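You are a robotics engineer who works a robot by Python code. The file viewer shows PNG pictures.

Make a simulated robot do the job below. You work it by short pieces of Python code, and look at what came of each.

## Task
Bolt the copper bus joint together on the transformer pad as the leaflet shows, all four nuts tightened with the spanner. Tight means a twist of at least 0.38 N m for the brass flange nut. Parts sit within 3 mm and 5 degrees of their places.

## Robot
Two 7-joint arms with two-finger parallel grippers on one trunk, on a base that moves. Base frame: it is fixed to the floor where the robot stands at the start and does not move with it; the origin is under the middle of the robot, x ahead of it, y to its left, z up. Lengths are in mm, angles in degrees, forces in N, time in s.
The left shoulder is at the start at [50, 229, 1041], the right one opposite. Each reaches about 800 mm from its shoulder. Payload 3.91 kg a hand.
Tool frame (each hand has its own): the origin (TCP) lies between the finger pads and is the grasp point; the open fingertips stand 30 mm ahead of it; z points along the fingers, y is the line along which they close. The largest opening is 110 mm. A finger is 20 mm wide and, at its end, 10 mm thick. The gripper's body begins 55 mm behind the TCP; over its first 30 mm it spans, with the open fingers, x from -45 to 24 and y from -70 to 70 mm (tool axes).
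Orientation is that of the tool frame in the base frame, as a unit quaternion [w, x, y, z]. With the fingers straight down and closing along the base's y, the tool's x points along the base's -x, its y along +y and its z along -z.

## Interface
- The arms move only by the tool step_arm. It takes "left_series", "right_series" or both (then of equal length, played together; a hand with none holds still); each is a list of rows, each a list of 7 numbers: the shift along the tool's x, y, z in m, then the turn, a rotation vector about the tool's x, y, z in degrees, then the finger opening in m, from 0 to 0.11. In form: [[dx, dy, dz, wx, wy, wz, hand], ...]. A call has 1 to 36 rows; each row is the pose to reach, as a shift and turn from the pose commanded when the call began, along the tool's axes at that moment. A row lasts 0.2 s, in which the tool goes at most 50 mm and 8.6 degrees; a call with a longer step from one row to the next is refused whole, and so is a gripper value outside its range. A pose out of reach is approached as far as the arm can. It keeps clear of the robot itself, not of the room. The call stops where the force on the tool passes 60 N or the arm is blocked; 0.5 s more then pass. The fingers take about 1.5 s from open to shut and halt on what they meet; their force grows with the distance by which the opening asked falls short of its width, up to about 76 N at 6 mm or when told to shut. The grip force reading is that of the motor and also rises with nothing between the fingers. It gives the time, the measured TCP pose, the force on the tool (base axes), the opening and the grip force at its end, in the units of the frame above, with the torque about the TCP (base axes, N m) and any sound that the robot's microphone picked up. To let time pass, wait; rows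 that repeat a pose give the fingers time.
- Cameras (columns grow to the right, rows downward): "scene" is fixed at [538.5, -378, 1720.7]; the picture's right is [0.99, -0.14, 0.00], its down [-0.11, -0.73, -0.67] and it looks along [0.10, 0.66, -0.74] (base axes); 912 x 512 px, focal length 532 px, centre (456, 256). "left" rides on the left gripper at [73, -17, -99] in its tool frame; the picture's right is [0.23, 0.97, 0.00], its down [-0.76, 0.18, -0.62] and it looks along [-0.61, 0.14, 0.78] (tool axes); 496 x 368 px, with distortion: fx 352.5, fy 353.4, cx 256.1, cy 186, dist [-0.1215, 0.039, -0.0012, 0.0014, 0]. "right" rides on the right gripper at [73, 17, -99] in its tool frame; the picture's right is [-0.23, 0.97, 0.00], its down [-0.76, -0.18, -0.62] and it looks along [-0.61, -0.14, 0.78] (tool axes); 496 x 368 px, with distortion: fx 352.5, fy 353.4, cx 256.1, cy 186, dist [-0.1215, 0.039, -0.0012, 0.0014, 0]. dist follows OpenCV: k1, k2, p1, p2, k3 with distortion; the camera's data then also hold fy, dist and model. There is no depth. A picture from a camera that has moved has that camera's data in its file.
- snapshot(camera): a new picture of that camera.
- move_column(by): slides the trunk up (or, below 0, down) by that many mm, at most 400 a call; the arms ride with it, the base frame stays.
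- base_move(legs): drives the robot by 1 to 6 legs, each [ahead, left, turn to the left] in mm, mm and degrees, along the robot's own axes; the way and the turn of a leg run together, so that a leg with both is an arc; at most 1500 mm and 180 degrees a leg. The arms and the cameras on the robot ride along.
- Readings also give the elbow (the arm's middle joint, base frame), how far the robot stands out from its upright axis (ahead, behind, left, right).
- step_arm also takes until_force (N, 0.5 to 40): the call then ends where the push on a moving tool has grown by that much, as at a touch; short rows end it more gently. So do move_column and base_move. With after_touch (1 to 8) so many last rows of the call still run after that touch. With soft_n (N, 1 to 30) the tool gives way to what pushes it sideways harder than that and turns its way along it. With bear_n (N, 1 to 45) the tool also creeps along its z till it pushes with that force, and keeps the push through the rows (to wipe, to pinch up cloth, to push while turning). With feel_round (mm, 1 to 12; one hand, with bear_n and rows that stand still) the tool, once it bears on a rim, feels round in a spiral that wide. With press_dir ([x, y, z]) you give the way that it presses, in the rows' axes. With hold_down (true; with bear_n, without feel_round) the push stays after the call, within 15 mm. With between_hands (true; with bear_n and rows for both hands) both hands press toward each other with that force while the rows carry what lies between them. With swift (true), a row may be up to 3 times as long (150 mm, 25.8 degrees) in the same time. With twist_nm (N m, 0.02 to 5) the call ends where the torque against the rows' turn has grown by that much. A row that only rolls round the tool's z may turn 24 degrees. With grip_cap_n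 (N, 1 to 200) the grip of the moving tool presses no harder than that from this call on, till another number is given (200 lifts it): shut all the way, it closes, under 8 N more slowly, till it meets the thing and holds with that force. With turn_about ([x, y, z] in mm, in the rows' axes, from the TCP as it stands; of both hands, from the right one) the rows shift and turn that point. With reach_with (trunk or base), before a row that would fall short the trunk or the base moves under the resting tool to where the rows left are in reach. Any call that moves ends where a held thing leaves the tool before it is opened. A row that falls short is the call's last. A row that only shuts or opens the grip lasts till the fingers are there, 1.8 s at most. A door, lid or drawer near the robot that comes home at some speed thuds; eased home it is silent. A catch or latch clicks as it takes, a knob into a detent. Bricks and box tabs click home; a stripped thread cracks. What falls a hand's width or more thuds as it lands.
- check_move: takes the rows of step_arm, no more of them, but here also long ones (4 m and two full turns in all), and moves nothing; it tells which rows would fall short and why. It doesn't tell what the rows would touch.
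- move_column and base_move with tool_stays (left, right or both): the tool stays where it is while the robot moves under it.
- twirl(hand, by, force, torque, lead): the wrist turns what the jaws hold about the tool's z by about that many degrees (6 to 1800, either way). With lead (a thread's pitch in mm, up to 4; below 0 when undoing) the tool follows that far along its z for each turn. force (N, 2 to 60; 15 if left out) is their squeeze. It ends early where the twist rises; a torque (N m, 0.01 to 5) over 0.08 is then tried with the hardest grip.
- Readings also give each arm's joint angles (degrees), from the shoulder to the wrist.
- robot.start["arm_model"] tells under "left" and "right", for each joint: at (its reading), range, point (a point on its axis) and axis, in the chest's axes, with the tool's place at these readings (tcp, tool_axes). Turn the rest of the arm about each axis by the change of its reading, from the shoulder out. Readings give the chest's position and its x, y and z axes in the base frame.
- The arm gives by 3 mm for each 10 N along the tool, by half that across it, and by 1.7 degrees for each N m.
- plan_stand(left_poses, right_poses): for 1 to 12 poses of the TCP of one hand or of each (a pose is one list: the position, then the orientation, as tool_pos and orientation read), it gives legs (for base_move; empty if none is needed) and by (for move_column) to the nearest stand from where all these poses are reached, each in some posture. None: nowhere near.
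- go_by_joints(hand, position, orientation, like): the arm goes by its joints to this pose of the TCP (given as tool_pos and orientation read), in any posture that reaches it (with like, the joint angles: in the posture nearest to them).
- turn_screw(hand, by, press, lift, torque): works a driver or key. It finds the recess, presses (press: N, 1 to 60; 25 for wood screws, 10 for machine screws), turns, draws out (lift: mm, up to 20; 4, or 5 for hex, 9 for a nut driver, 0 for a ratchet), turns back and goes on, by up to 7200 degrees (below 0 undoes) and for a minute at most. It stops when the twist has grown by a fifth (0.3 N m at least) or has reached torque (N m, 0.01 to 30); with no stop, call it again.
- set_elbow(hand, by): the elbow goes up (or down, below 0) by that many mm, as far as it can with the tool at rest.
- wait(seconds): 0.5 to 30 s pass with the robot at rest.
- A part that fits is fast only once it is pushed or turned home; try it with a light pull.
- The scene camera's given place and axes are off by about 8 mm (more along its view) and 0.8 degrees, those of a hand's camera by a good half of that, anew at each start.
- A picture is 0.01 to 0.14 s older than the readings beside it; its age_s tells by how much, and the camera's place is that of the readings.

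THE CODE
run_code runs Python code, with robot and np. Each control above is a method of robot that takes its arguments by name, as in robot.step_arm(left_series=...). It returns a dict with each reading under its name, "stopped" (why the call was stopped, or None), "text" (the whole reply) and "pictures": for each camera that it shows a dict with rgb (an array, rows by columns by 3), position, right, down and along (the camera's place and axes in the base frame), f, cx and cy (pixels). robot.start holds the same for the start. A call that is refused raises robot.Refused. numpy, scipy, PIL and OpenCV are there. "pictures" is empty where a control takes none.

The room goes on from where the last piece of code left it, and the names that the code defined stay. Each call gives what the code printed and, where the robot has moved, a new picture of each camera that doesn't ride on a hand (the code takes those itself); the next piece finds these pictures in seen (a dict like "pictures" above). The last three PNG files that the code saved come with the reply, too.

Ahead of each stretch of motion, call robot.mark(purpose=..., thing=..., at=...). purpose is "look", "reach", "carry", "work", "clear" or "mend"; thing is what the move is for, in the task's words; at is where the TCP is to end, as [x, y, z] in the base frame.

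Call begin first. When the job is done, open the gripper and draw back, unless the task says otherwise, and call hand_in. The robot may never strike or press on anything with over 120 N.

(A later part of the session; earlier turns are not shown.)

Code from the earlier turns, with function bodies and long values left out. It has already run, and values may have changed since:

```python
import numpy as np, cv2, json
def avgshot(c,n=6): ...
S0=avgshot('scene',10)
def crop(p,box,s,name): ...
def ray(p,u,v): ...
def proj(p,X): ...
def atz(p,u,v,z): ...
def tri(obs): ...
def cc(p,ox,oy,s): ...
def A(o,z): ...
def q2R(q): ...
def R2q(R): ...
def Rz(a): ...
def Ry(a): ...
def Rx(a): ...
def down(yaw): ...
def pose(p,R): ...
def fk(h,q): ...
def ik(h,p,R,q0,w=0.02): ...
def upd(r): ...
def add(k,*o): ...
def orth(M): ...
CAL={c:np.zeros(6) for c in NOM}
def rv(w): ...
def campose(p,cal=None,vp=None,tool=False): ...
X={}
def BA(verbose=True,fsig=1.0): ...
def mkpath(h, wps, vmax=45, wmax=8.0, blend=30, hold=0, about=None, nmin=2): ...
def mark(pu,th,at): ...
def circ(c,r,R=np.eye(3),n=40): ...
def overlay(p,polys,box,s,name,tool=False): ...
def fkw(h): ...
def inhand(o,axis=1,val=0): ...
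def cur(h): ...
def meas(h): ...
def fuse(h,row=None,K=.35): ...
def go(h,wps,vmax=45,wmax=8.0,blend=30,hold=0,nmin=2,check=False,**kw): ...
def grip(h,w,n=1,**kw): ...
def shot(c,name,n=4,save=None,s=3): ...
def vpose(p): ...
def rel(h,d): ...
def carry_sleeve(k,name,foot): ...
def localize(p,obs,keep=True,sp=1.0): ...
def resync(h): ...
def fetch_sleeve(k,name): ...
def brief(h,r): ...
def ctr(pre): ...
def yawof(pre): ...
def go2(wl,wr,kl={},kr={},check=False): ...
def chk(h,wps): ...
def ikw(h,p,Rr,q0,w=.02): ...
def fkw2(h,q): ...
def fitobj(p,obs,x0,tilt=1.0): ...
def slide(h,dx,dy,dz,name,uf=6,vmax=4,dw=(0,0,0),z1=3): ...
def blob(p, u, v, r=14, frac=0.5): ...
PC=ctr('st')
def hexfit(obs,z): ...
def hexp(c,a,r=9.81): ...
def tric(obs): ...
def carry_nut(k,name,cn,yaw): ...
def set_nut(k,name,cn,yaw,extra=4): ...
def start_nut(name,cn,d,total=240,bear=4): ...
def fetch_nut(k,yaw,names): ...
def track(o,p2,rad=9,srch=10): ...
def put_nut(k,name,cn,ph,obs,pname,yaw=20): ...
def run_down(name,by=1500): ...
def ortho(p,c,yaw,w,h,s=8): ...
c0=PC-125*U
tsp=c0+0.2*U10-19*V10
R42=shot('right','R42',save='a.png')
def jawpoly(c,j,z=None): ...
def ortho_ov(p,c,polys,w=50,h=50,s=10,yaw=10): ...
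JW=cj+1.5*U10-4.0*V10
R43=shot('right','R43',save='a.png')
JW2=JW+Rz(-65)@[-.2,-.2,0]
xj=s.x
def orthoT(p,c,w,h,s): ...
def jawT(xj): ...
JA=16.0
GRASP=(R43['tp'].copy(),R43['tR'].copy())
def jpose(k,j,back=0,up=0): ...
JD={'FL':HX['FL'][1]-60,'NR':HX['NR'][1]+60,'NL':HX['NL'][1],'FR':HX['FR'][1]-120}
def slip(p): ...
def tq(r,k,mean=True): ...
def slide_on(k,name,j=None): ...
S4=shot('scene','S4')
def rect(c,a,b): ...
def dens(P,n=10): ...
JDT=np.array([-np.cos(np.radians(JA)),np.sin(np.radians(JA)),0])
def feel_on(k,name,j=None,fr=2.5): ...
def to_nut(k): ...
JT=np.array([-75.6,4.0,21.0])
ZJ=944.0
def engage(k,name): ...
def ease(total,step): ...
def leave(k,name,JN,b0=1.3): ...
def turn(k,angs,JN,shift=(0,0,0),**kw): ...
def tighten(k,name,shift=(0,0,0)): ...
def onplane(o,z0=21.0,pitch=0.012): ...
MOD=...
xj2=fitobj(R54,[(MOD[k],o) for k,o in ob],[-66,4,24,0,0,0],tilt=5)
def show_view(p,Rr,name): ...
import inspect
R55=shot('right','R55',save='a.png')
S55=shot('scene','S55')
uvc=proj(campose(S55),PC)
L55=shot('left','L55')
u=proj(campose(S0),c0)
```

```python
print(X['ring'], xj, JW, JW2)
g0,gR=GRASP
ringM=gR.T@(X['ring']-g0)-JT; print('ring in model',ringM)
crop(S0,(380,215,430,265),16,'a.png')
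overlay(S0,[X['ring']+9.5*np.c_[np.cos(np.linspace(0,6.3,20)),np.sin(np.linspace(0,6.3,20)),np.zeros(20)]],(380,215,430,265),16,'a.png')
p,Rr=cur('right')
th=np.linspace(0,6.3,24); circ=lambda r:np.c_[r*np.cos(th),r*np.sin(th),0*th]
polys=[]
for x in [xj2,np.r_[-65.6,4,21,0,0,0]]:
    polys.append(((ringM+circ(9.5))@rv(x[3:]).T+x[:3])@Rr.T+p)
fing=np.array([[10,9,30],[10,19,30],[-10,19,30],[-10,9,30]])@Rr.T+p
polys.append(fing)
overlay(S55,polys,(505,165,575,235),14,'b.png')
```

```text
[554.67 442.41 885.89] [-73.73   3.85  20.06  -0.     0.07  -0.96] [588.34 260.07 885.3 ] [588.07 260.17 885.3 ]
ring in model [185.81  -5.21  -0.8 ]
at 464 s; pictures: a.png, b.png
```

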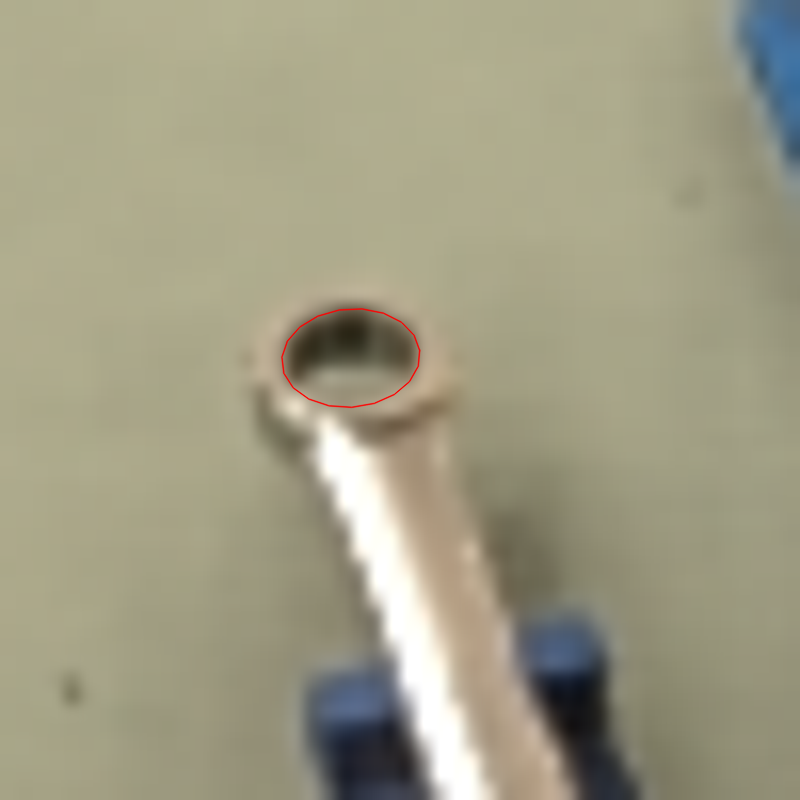

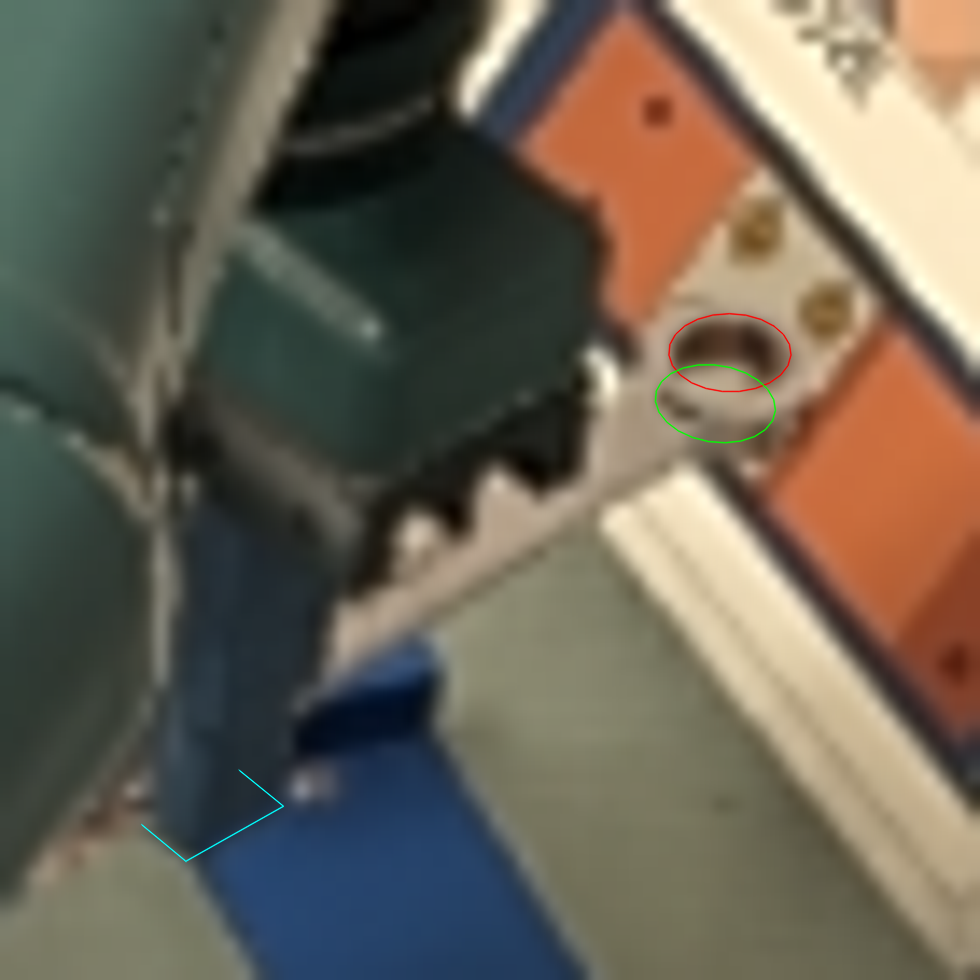

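```python
JT_old=np.array(JT); JDT_old=np.array(JDT); print(JDT_old)
def setgrip(x):
    global JT,JR,JDT
    JT=np.array(x[:3]); JR=rv(x[3:]); JDT=JR@JDT_old
def jpose(k,j,back=0,up=0):
    Rn=down(j-JA)@JR.T; seat=np.r_[X['st'+k][:2],ZJ+up]-back*Rz(j)[:,0]; return seat-Rn@JT,Rn
setgrip(np.r_[xj2[:3],-2.5,4.3,0.5])
p,Rr=cur('right'); t,Rn=jpose('FR',JD['FR'],26,1.5); print(p,t, p+Rr@JT, t+Rn@JT)
mark('mend','spanner',t)
r=go('right',[(t,Rn,None)],vmax=4,wmax=1.5); resync('right')
R56=shot('right','R56',save='a.png'); S56=shot('scene','S56')
p,Rr=cur('right')
overlay(S56,[((ringM+circ(9.5))@JR.T+JT)@Rr.T+p,np.array([[10,9,30],[10,19,30],[-10,19,30],[-10,9,30]])@Rr.T+p],(500,165,570,235),14,'b.png')
crop(R56,(230,160,330,280),9,'c.png')
```

```text
[-0.96  0.28  0.  ]
[799.84 411.09 966.17] [793.95 405.61 965.22] [744.7  376.56 942.2 ] [737.2  370.98 945.5 ]
right t 466.0 pos [793.8, 404.3, 965.8] ypr [-151.06   -3.79   -2.75] F [-0.2, -0.1, -1.0] T [0.01, 0.03, 0.01] w 17.7 g 76.0 q [92, -9, -90, 42, -84, 93, 32] | stop: None {}
sync [794.3  405.14 965.75]
at 466 s; pictures: scene, a.png, b.png, c.png
```

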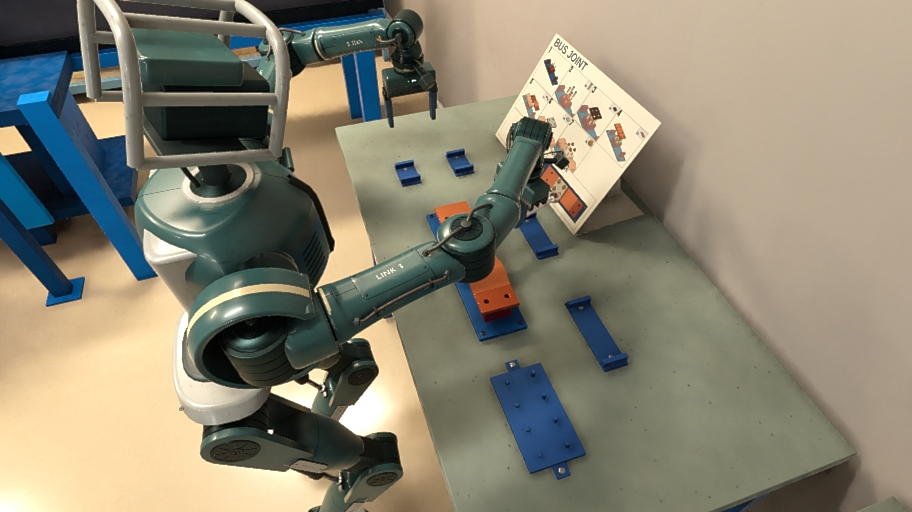

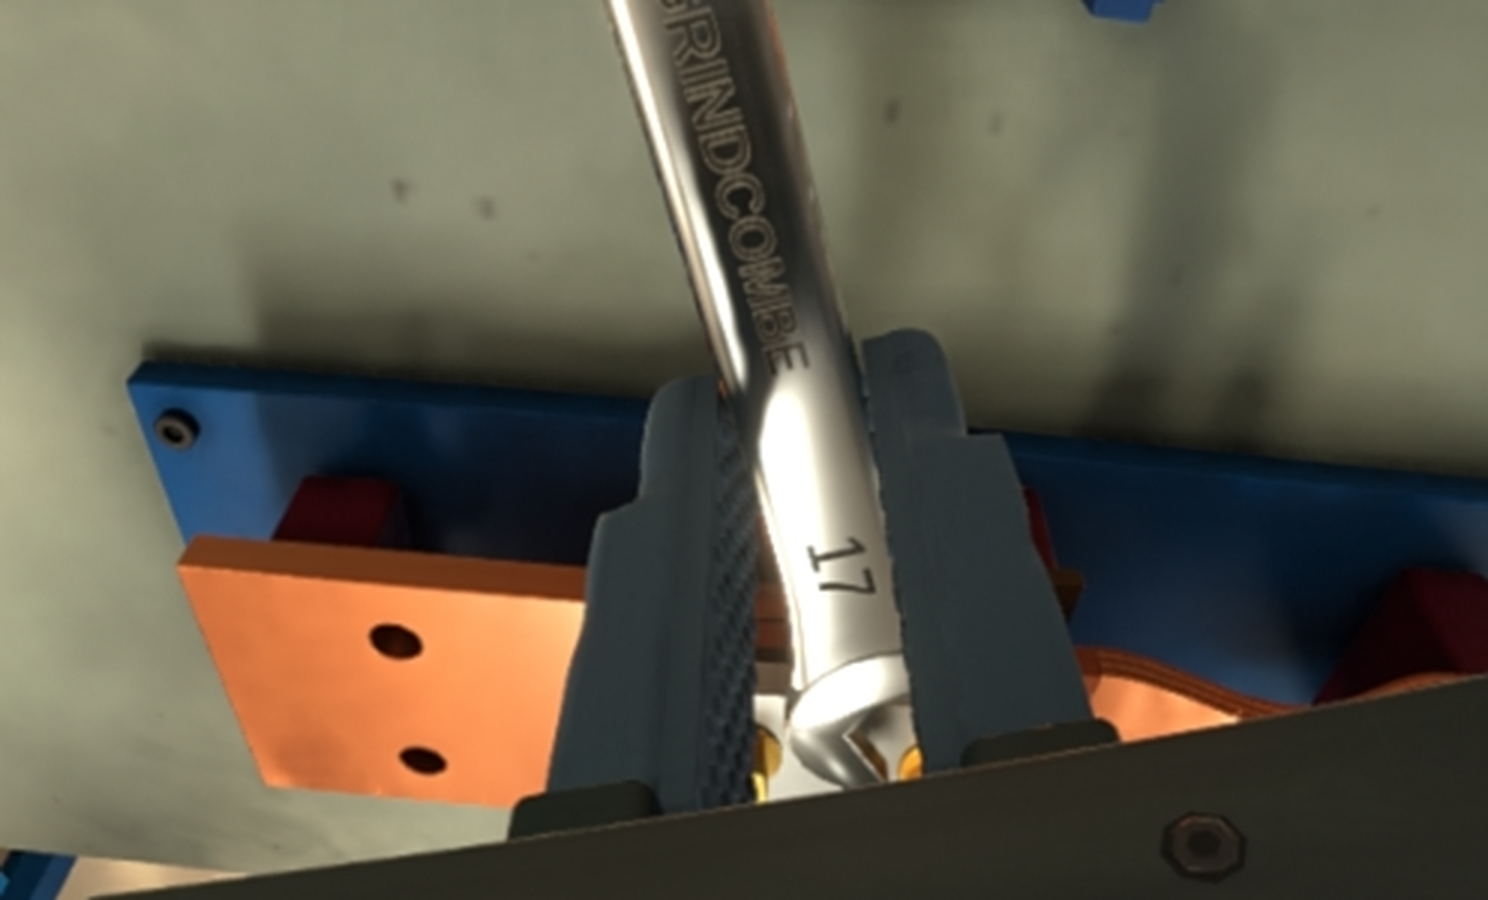

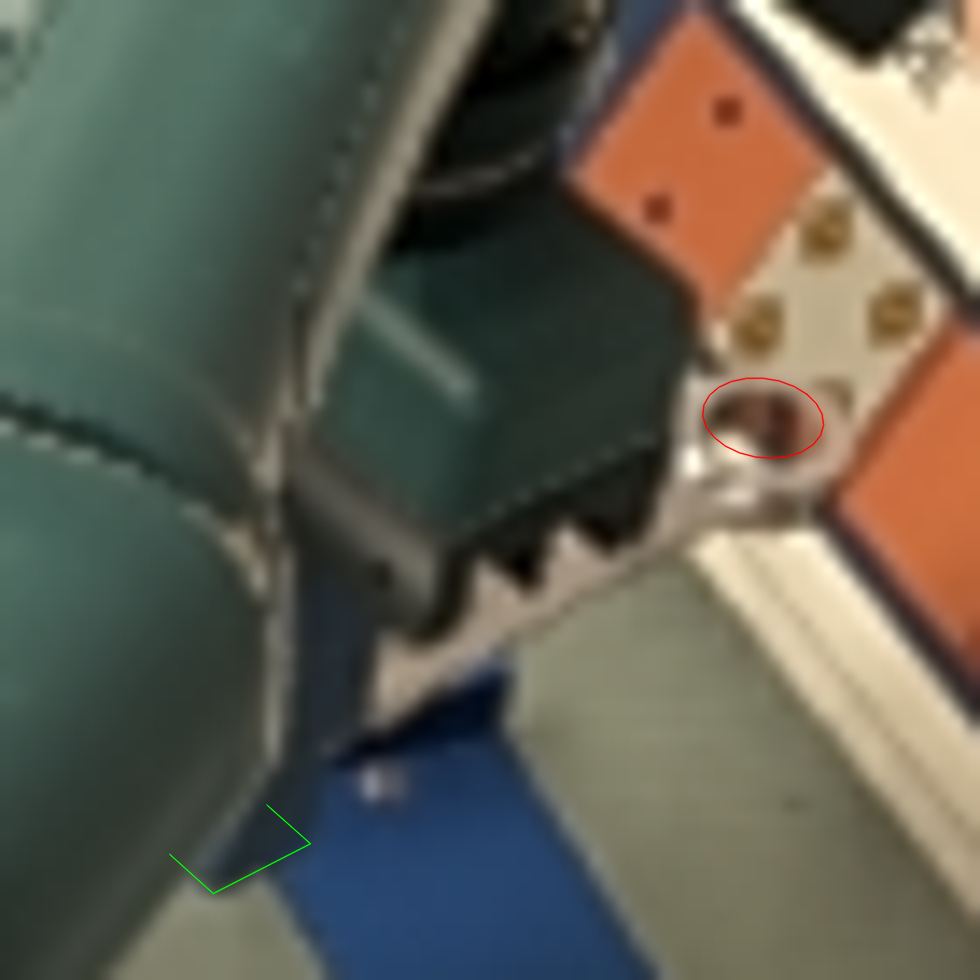

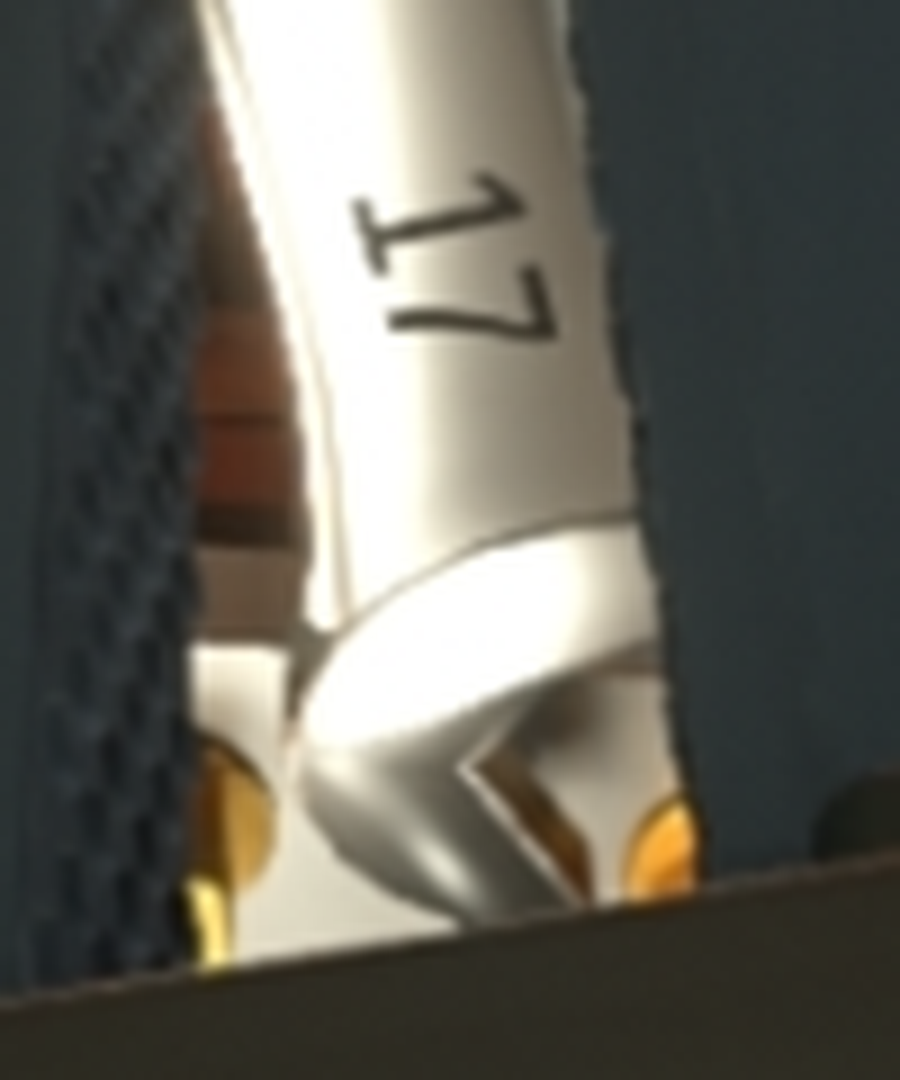

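```python
z=cc(R56,0,0,3)
tp,tR=localize(R56,[('scrFL',z(175,431)),('phF',z(396,641)),('phN',z(422,760)),('pbFL',z(178,565)),('pbNL',z(264,786))],keep=False,sp=.6)
print(tp)
# model features overlay
q=campose(R56,tool=True)
for k,m in MOD.items(): print(k,((proj(q,JR@m+JT)+.5)*3).round(0), ((proj(q,JR@m+JT)+.5-[230,160])*9).round(0), ((proj(campose(R43,tool=True),m+JT_old)+.5)*3).round(0))
def cross(m,s=.6): return np.array([m+[s,0,0],m-[s,0,0],m,m+[0,s,0],m-[0,s,0]])
polys=[(cross(m)@JR.T+JT)@tR.T+tp for m in MOD.values()]
polys+= [np.r_[X['stFR'][:2],935.5]+circ(11.5),np.r_[X['stFL'][:2],935.5]+circ(11.5),hexp(X['stFL'],18),hexp(X['stFR'],44.7)]
overlay(R56,polys,(220,160,340,280),9,'a.png')
overlay(R56,polys,(190,0,310,135),9,'b.png')
overlay(R43,[cross(m)+JT_old for m in MOD.values()],(190,0,320,270),5,'c.png',tool=True)
```

```text
loc [ 0.66  0.16 -0.55 -0.05 -0.04  0.06] res px [ 0.7  0.9 -0.2 -0.3  0.8  0.7 -1.7 -0.6  0.7 -0.9]
[795.02 405.4  965.19]
E [773. 378.] [ 250. -307.] [791. 439.]
O [750. 241.] [ 179. -716.] [770. 310.]
Rl [682.  69.] [  -25. -1233.] [708. 152.]
D [727. 154.] [ 110. -978.] [749. 229.]
one [862. 547.] [517. 200.] [876. 601.]
sev [874. 591.] [552. 334.] [888. 645.]
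tail [819. 585.] [386. 314.] [834. 639.]
foot [807. 545.] [351. 194.] [823. 600.]
thN [848. 738.] [474. 774.] [864. 793.]
at 466 s; pictures: a.png, b.png, c.png
```

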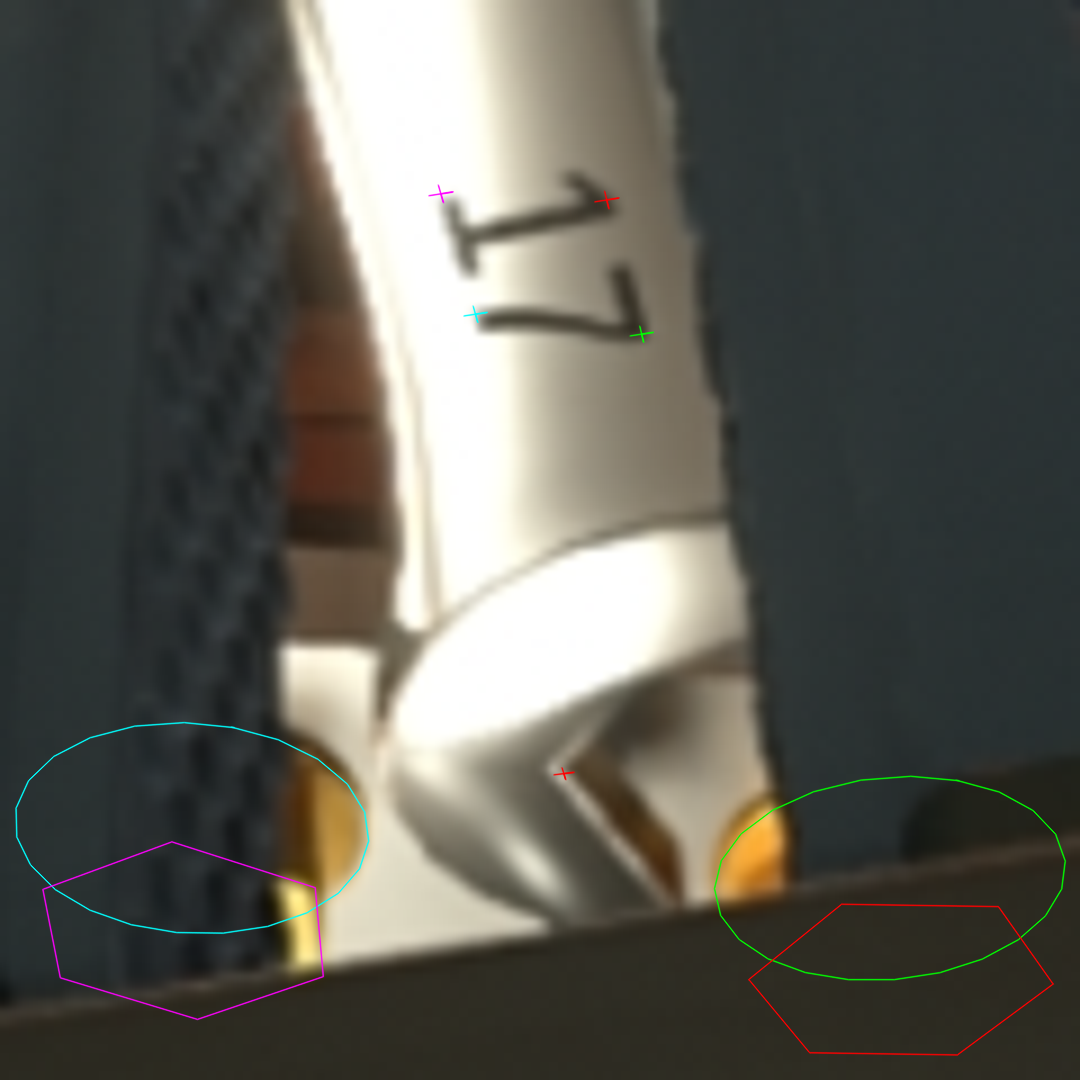

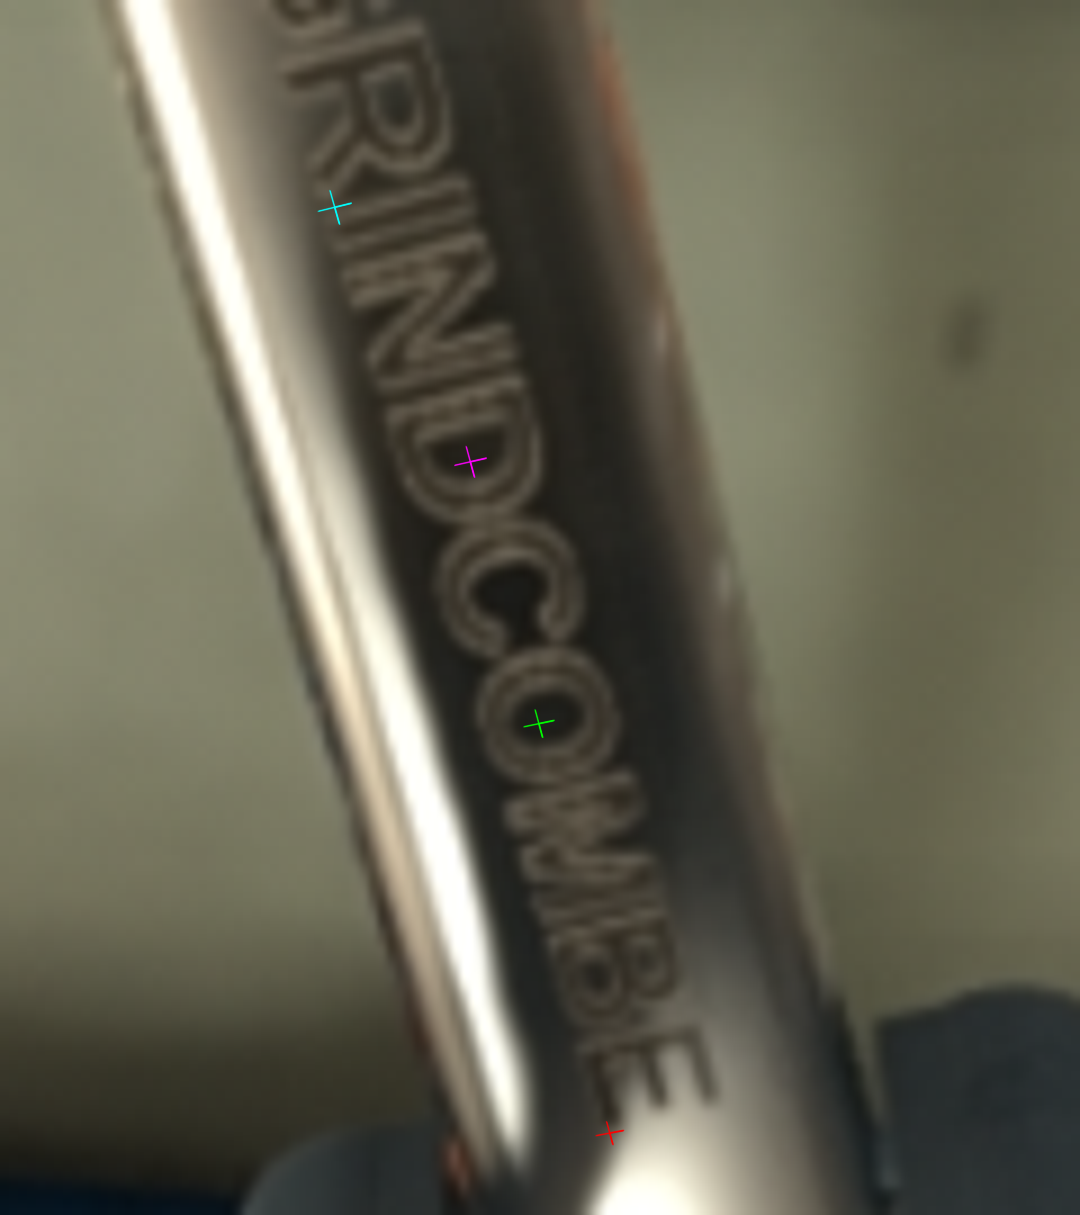

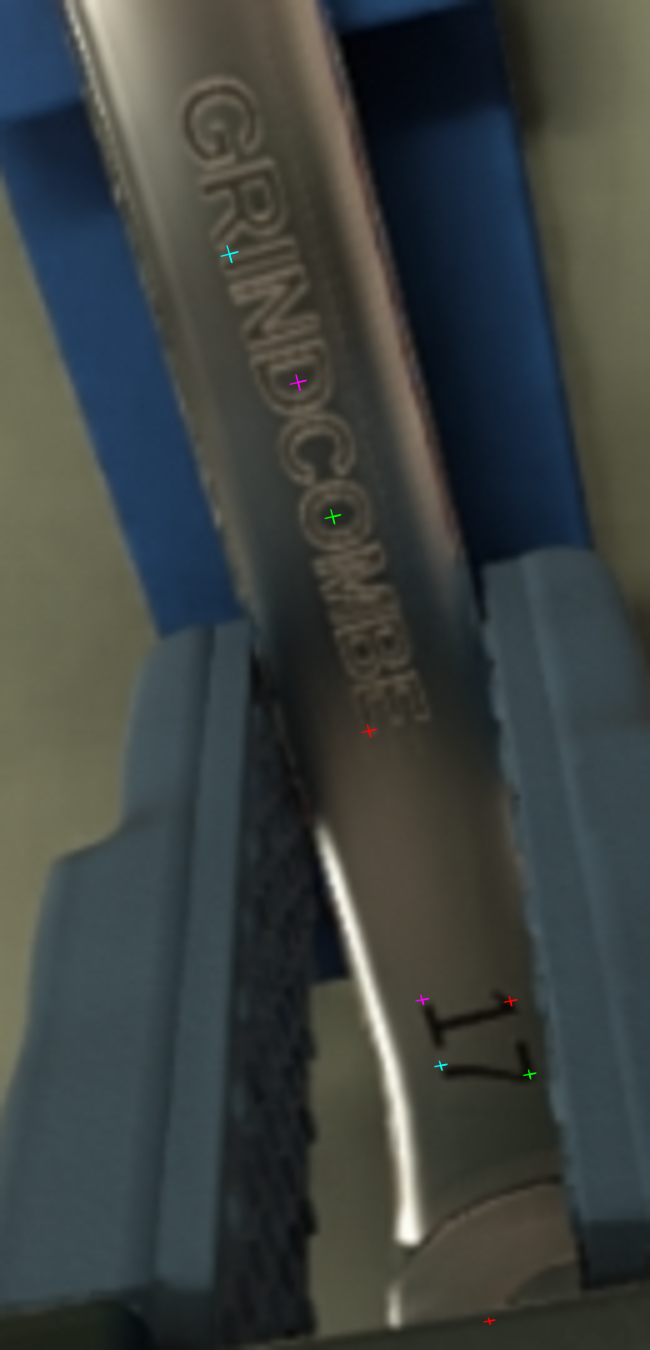

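```python
ZJ=943.8
r=slide_on('FR','spanner on fourth nut'); resync('right')
R57=shot('right','R57',save='a.png'); crop(R57,(220,160,340,280),9,'b.png')
```

```text
right t 467.7 pos [788.6, 400.0, 962.9] ypr [-150.68   -4.64   -2.64] F [-0.1, 0.6, -0.9] T [-0.02, 0.05, -0.02] w 17.7 g 76.3 q [92, -7, -90, 45, -84, 94, 33] | stop: stopped in row 6 (right hand): the force on the tool changed by as much as was asked; the commanded pose now lies on the row's line, as far along as the tool got {}
nut in jaw frame [18.15 -0.12 -0.37] F [-0.35 -0.5  -0.9 ] tq [ 0.03 -0.02  0.05]
sync [788.51 399.75 962.97]
at 468 s; pictures: scene, a.png, b.png
```

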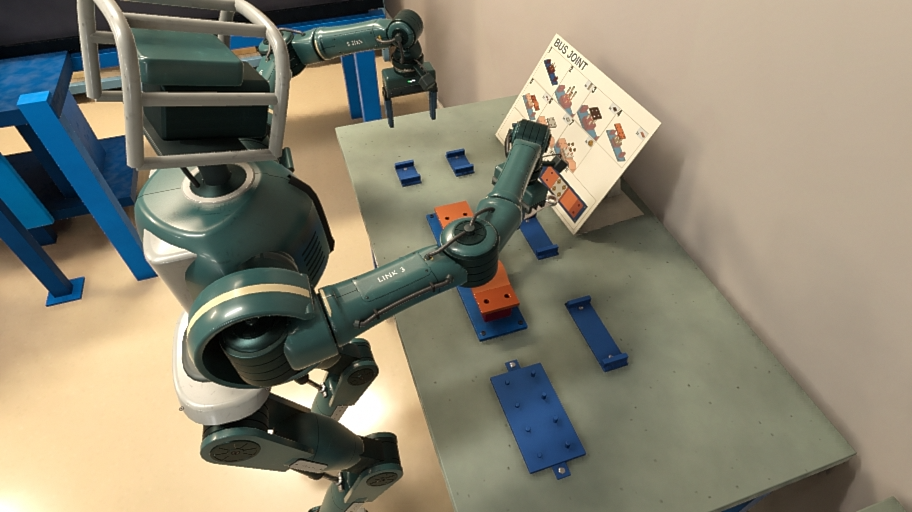

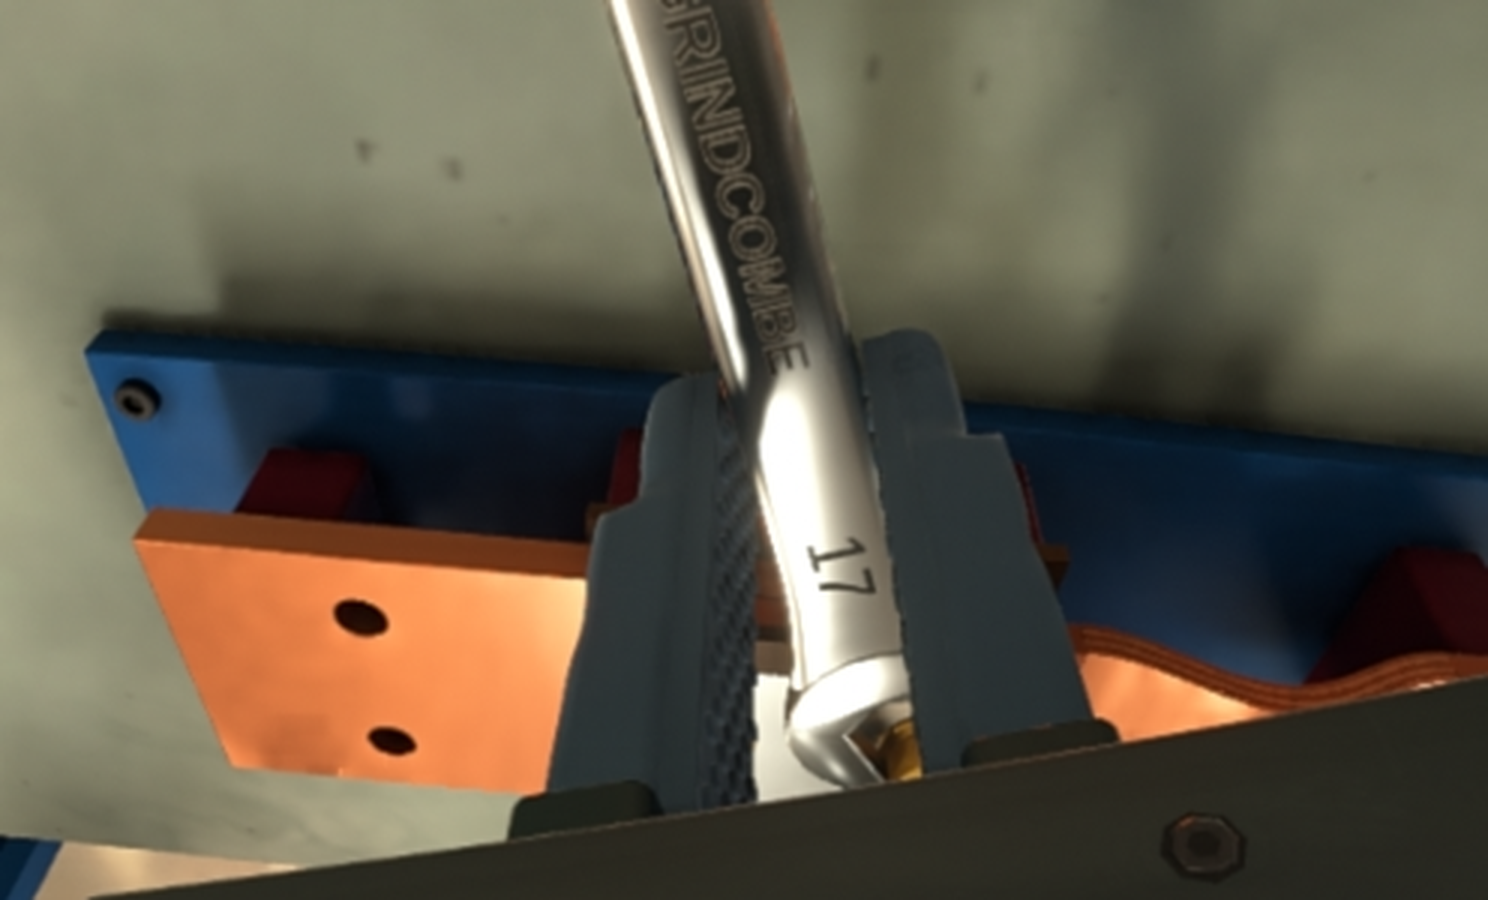

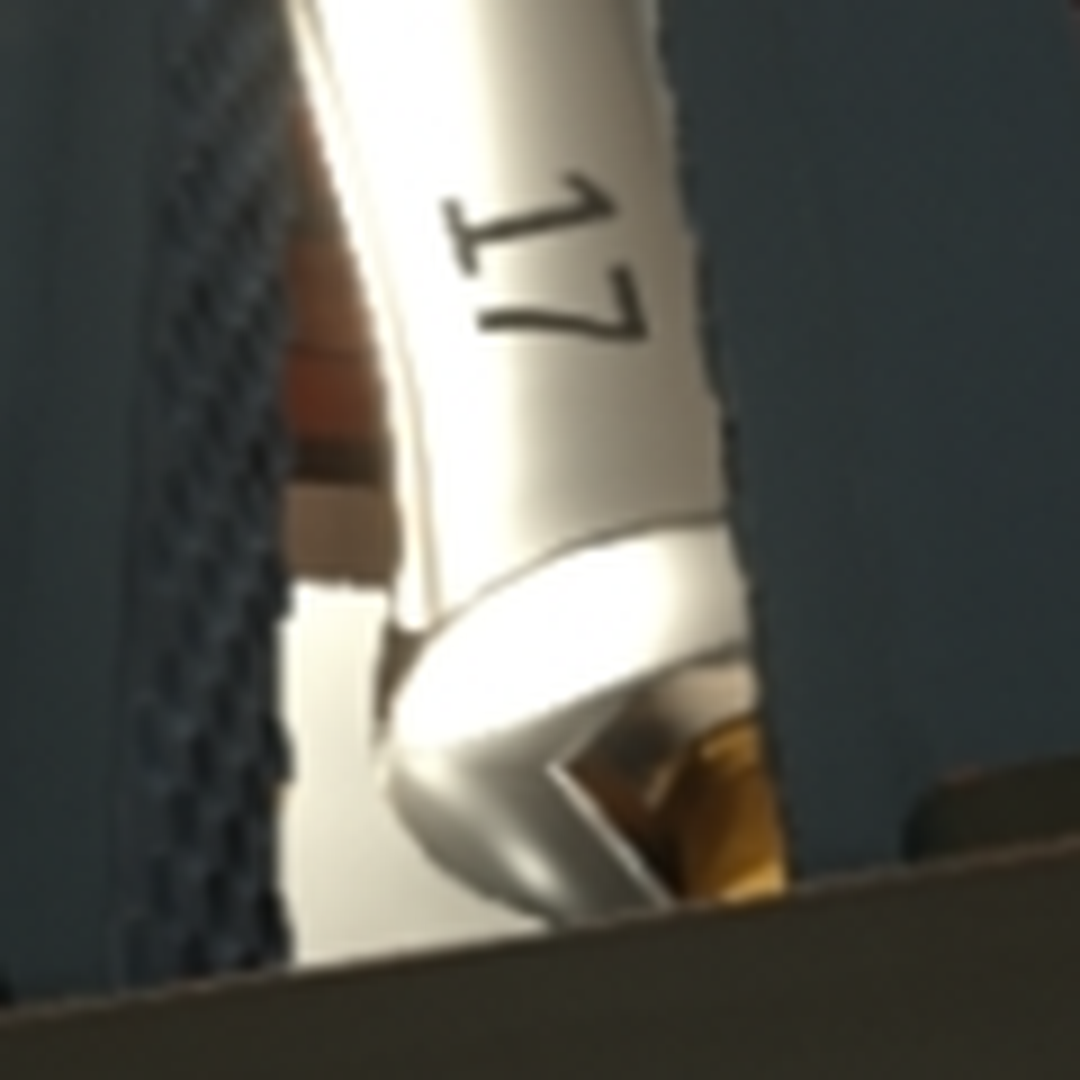

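```python
print(r['text'])
z=cc(R57,0,0,3)
tp,tR=localize(R57,[('scrFL',z(134,400)),('phF',z(361,618)),('phN',z(392,741)),('pbFL',z(135,541)),('pbNL',z(231,766))],keep=False,sp=.6)
j=JD['FR']; print(tp, Rz(j).T@(X['stFR']-(tp+tR@JT)))
# jaw outline from R42 (on the stand) in model frame
z2=cc(R42,0,0,3)
jaw=[z2(*a) for a in [(802,642),(790,672),(800,705),(835,730),(876,738),(868,715),(843,683),(866,652),(925,647),(948,690),(962,702),(980,690)]]
JAWM=np.array([gR.T@(atz(campose(o[0]),o[1],o[2],885.3)-g0)-JT_old for o in jaw]); 
Jf=np.c_[JDT_old,np.cross([0,0,-1],JDT_old),[0,0,-1]]
print((JAWM@Jf).round(1), MOD['thN']@Jf)
JAWM=JAWM-JAWM[6]+MOD['thN']
polys=[(JAWM@JR.T+JT)@tR.T+tp,np.r_[X['stFR'][:2],935.5]+circ(11.5),hexp(X['stFR'],44.7),hexp(X['stFR']-[0,0,8],44.7)]
overlay(R57,polys,(250,205,340,285),12,'a.png')
for n in ['R48','R50','R52']: print(n,globals()[n]['tp'])
```

```text
t: 467.7
left_tool_pos: [608.7, 690.6, 1047.3]
left_orientation: [-0.005, 0.765, -0.644, 0.001]
left_force: [0.8, -0.2, -0.1]
left_ft_torque: [0.02, 0.0, 0.0]
left_width: 89.5
left_finger_force: 0.1
left_joint angles: [94.8, 73.3, -77.0, 106.5, -84.1, 106.2, -55.6]
left_elbow: [337.9, 789.1, 1147.7]
right_tool_pos: [788.6, 400.0, 962.9]
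right_orientation: [-0.012, 0.967, 0.252, -0.045]
right_force: [-0.1, 0.6, -0.9]
right_ft_torque: [-0.02, 0.05, -0.02]
right_width: 17.7
right_finger_force: 76.3
right_joint angles: [91.9, -7.2, -89.9, 45.4, -83.9, 93.7, 33.3]
right_elbow: [647.5, 141.9, 1143.5]
right joints allow a turn about the tool's z of: [140.0, -200.0]
trunk travel left (down, up): [-356.0, 147.0]
robot x, y, heading: [268.5, 247.0, 9.9]
stands out: [645.0, 295.0, 584.0, 295.0]
chest position: [269.7, 251.0, 1135.2]
chest axes: [[0.9858, 0.1681, -0.0003], [-0.1681, 0.9858, -0.0001], [0.0002, 0.0001, 1.0]]
stopped in row 6 (right hand): the force on the tool changed by as much as was asked; the commanded pose now lies on the row's line, as far along as the tool got
loc [ 0.31  0.06 -0.21 -0.06  0.03  0.08] res px [ 1.1  1.5 -0.1 -0.4  0.7  0.7 -1.9 -1.3  0.6 -0.4]
[788.81 399.78 962.77] [18.11 -0.52 -0.3 ]
[[-19.  -13.4   0.9]
 [-13.1 -19.2   1. ]
 [ -3.9 -21.9   1. ]
 [  6.2 -19.2   1. ]
 [ 12.6 -13.    1. ]
 [  5.5 -11.4   1. ]
 [ -5.3 -11.6   0.9]
 [-10.7  -4.    0.9]
 [ -6.3   6.4   0.8]
 [  6.8   5.6   0.9]
 [ 11.4   6.7   0.9]
 [ 10.   11.1   0.9]] [-5.  -8.8  0. ]
R48 [599.98 279.15 964.52]
R50 [602.25 348.57 964.07]
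R52 [597.19 418.38 966.2 ]
at 468 s; pictures: a.png
```

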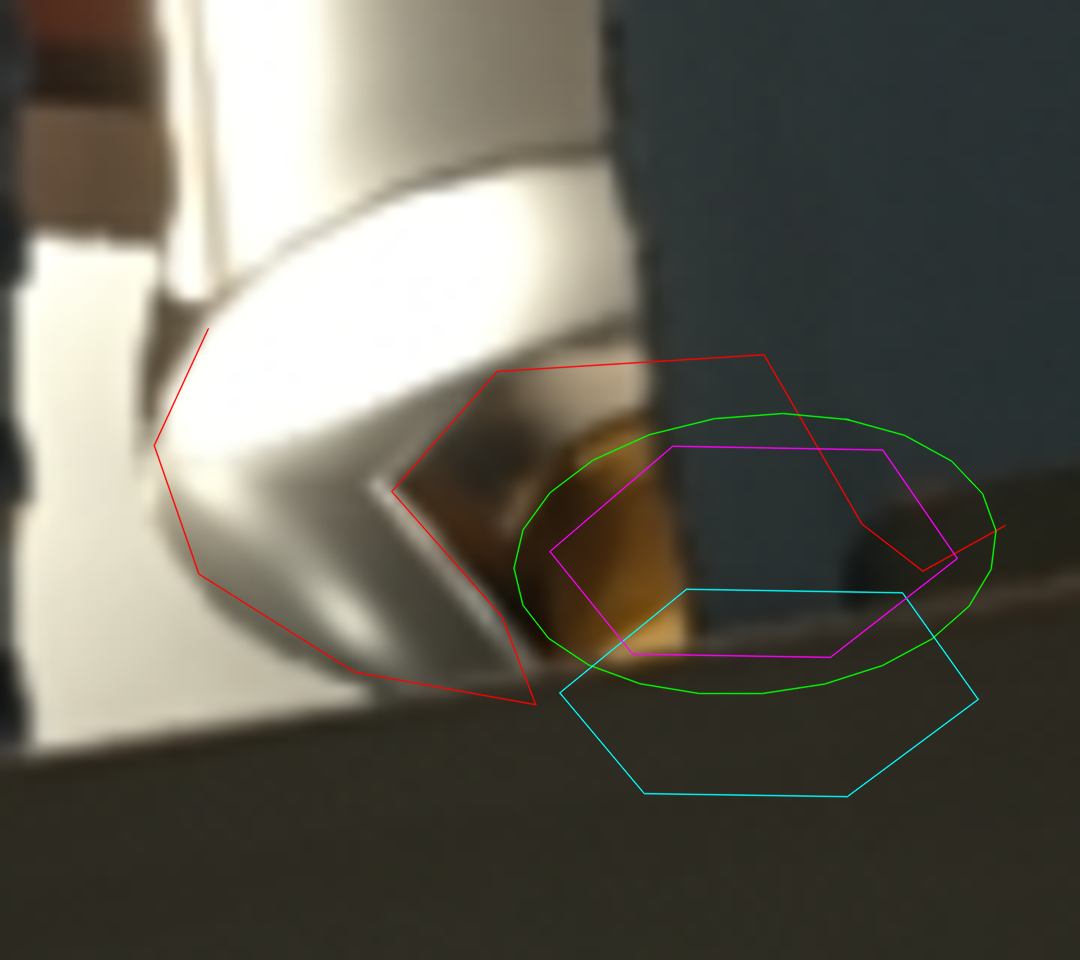

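```python
p,Rr=cur('right'); jd=Rz(j)[:,0]; lat=Rz(j)[:,1]
t=p+18.8*jd-0.2*lat+[0,0,1.3]
mark('work','spanner on fourth nut',t)
r=go('right',[(p+1.0*jd+[0,0,1.3],None,None),(t,None,None)],vmax=3,blend=1,until_force=4,hold=2); resync('right')
p,Rr=cur('right'); print('nut in jaw frame',Rz(j).T@(X['stFR']-(p+Rr@JT)),'F',Rz(j).T@r['right_force'],'tq',np.round(tq(r,'FR'),2))
R58=shot('right','R58',save='a.png'); crop(R58,(220,160,340,280),9,'b.png')
```

```text
right t 469.0 pos [787.8, 399.0, 964.7] ypr [-150.55   -4.2    -2.53] F [0.4, 1.0, -1.6] T [-0.03, -0.02, -0.01] w 17.7 g 75.8 q [92, -7, -90, 46, -84, 93, 34] | stop: stopped in row 4 (right hand): the force on the tool changed by as much as was asked; the commanded pose now lies on the row's line, as far along as the tool got {}
sync [787.54 398.8  964.64]
nut in jaw frame [16.66 -0.45 -1.6 ] F [-0.99 -0.43 -1.6 ] tq [ 0.04 -0.01  0.05]
at 469 s; pictures: scene, a.png, b.png
```

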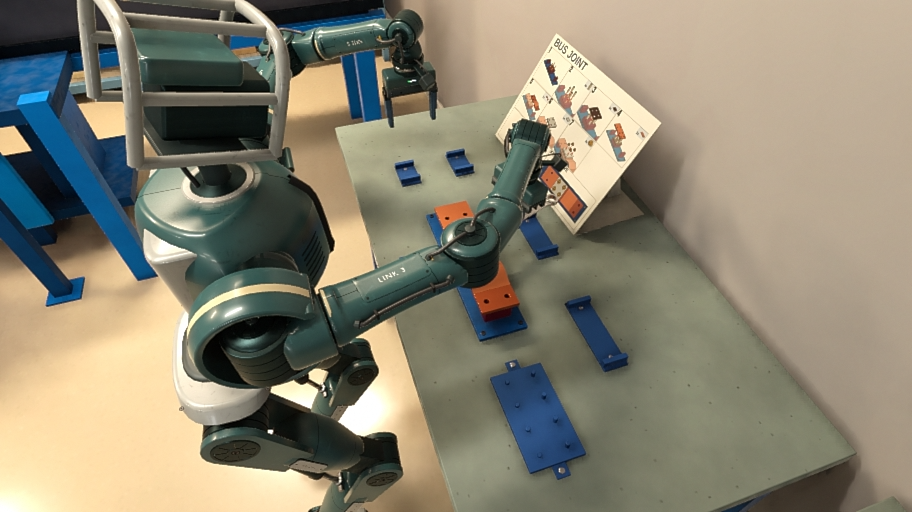

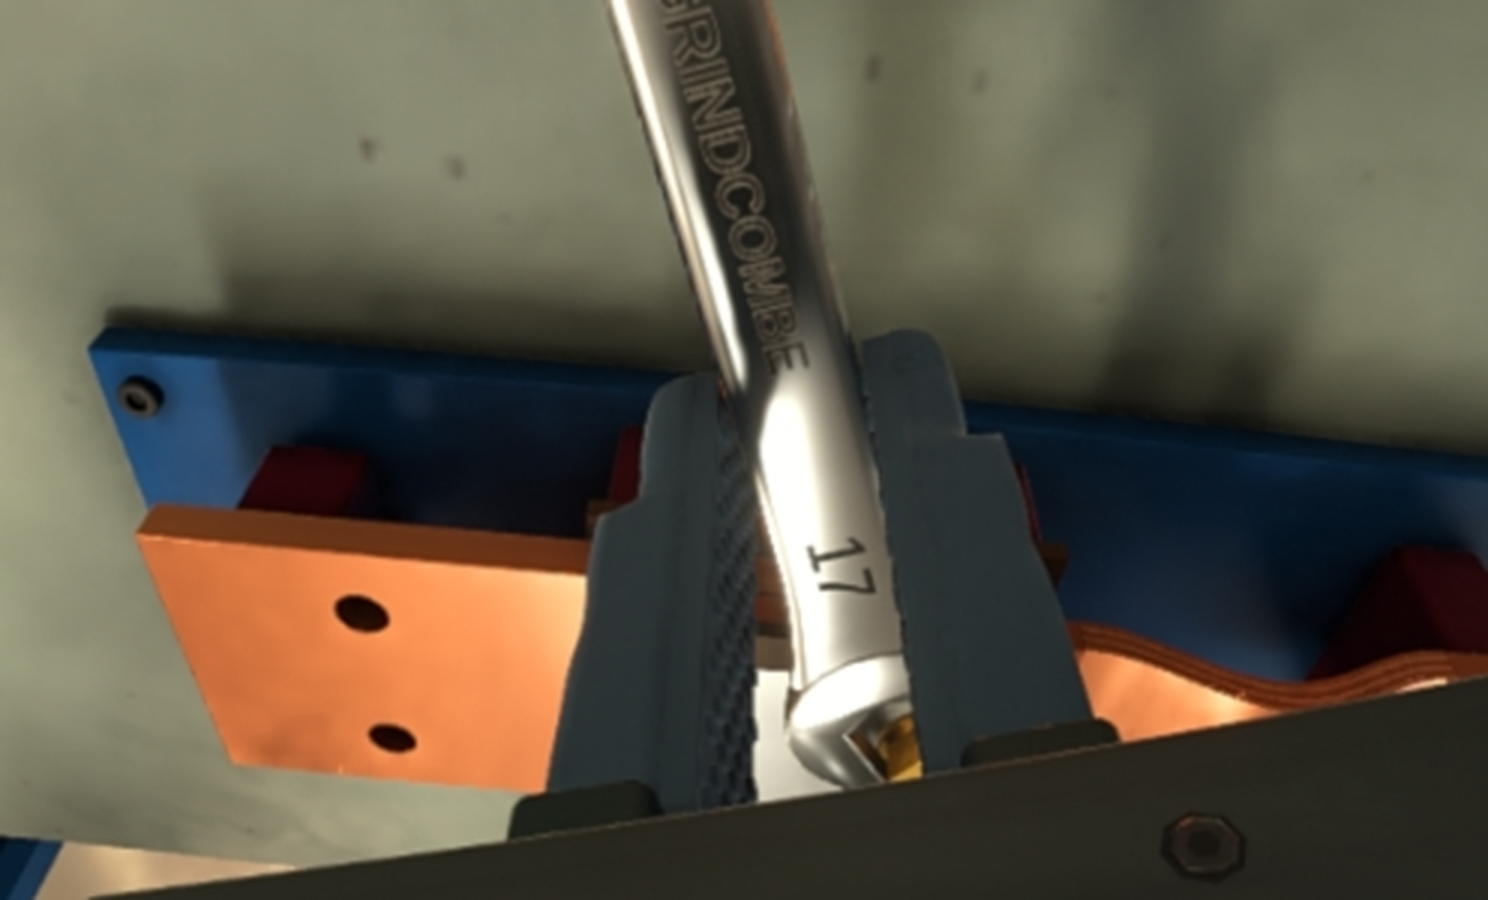

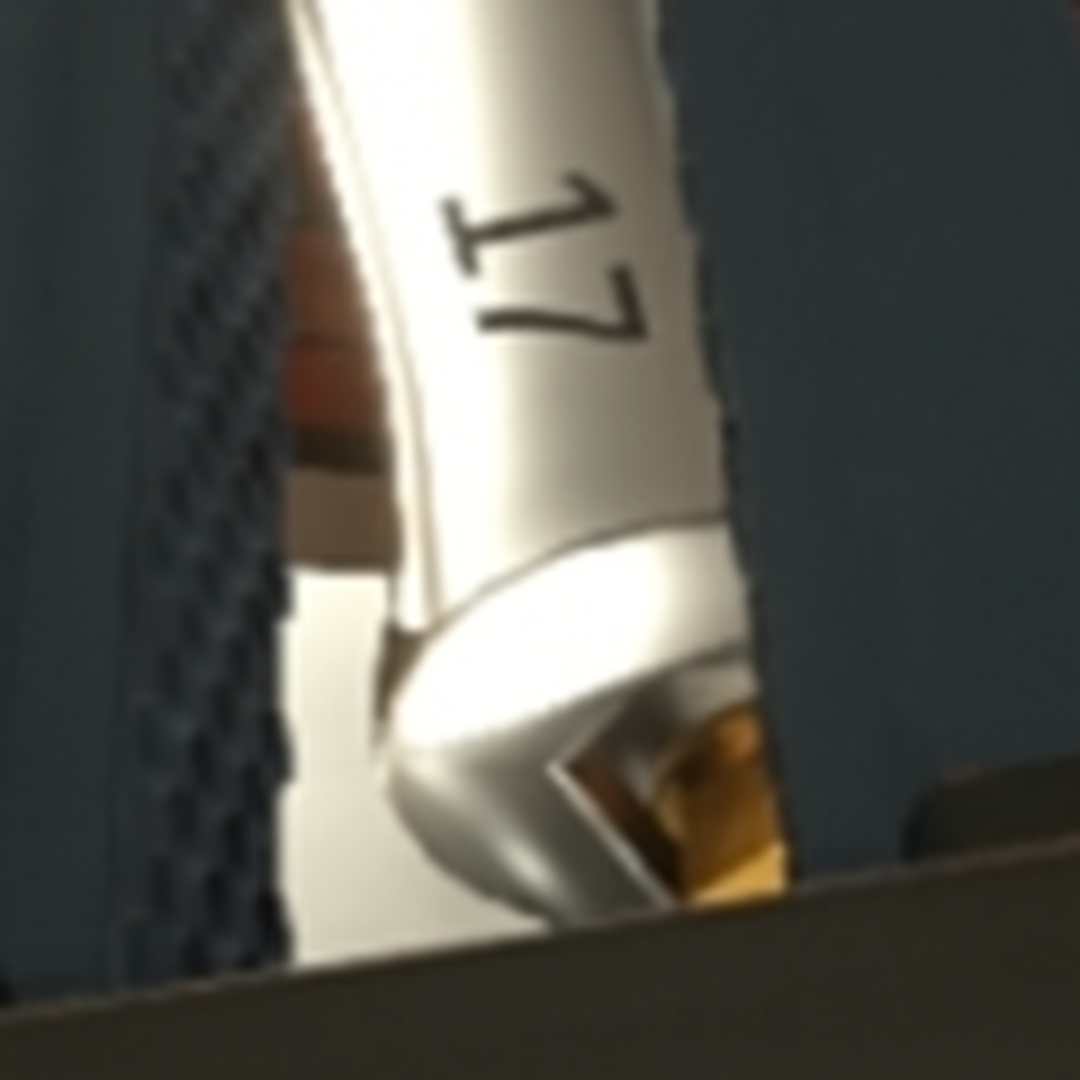

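```python
r=feel_on('FR','spanner on fourth nut',fr=2.0); print(r['text'][-400:])
R59=shot('right','R59',save='a.png'); crop(R59,(220,160,340,280),9,'b.png')
```

```text
right t 487.9 pos [752.1, 360.3, 968.3] ypr [-151.     -5.26   -2.55] F [1.1, -0.1, 1.5] T [-0.03, 0.09, -0.03] w 17.7 g 75.9 q [92, 4, -89, 67, -83, 94, 44] | stop: None {'right_mean force': [2.79, 2.38, -0.94], 'the right tool went since the first touch': [-34.4, -37.5, 3.4]}
sync [753.   360.37 968.05]
nut in jaw frame [-35.14  -2.82  -6.24] F [-0.71  0.85  1.5 ] tq [-0.04 -0.03 -0.01]
elbow: [663.4, 83.0, 1146.8]
right joints allow a turn about the tool's z of: [130.0, -210.0]
the right tool went since the first touch: [-34.4, -37.5, 3.4]
trunk travel left (down, up): [-356.0, 147.0]
robot x, y, heading: [268.6, 247.1, 9.9]
stands out: [606.0, 295.0, 584.0, 295.0]
chest position: [269.6, 250.9, 1135.3]
chest axes: [[0.9858, 0.1682, 0.0], [-0.1682, 0.9858, 0.0], [0.0, 0.0, 1.0]]
at 488 s; pictures: scene, a.png, b.png
```

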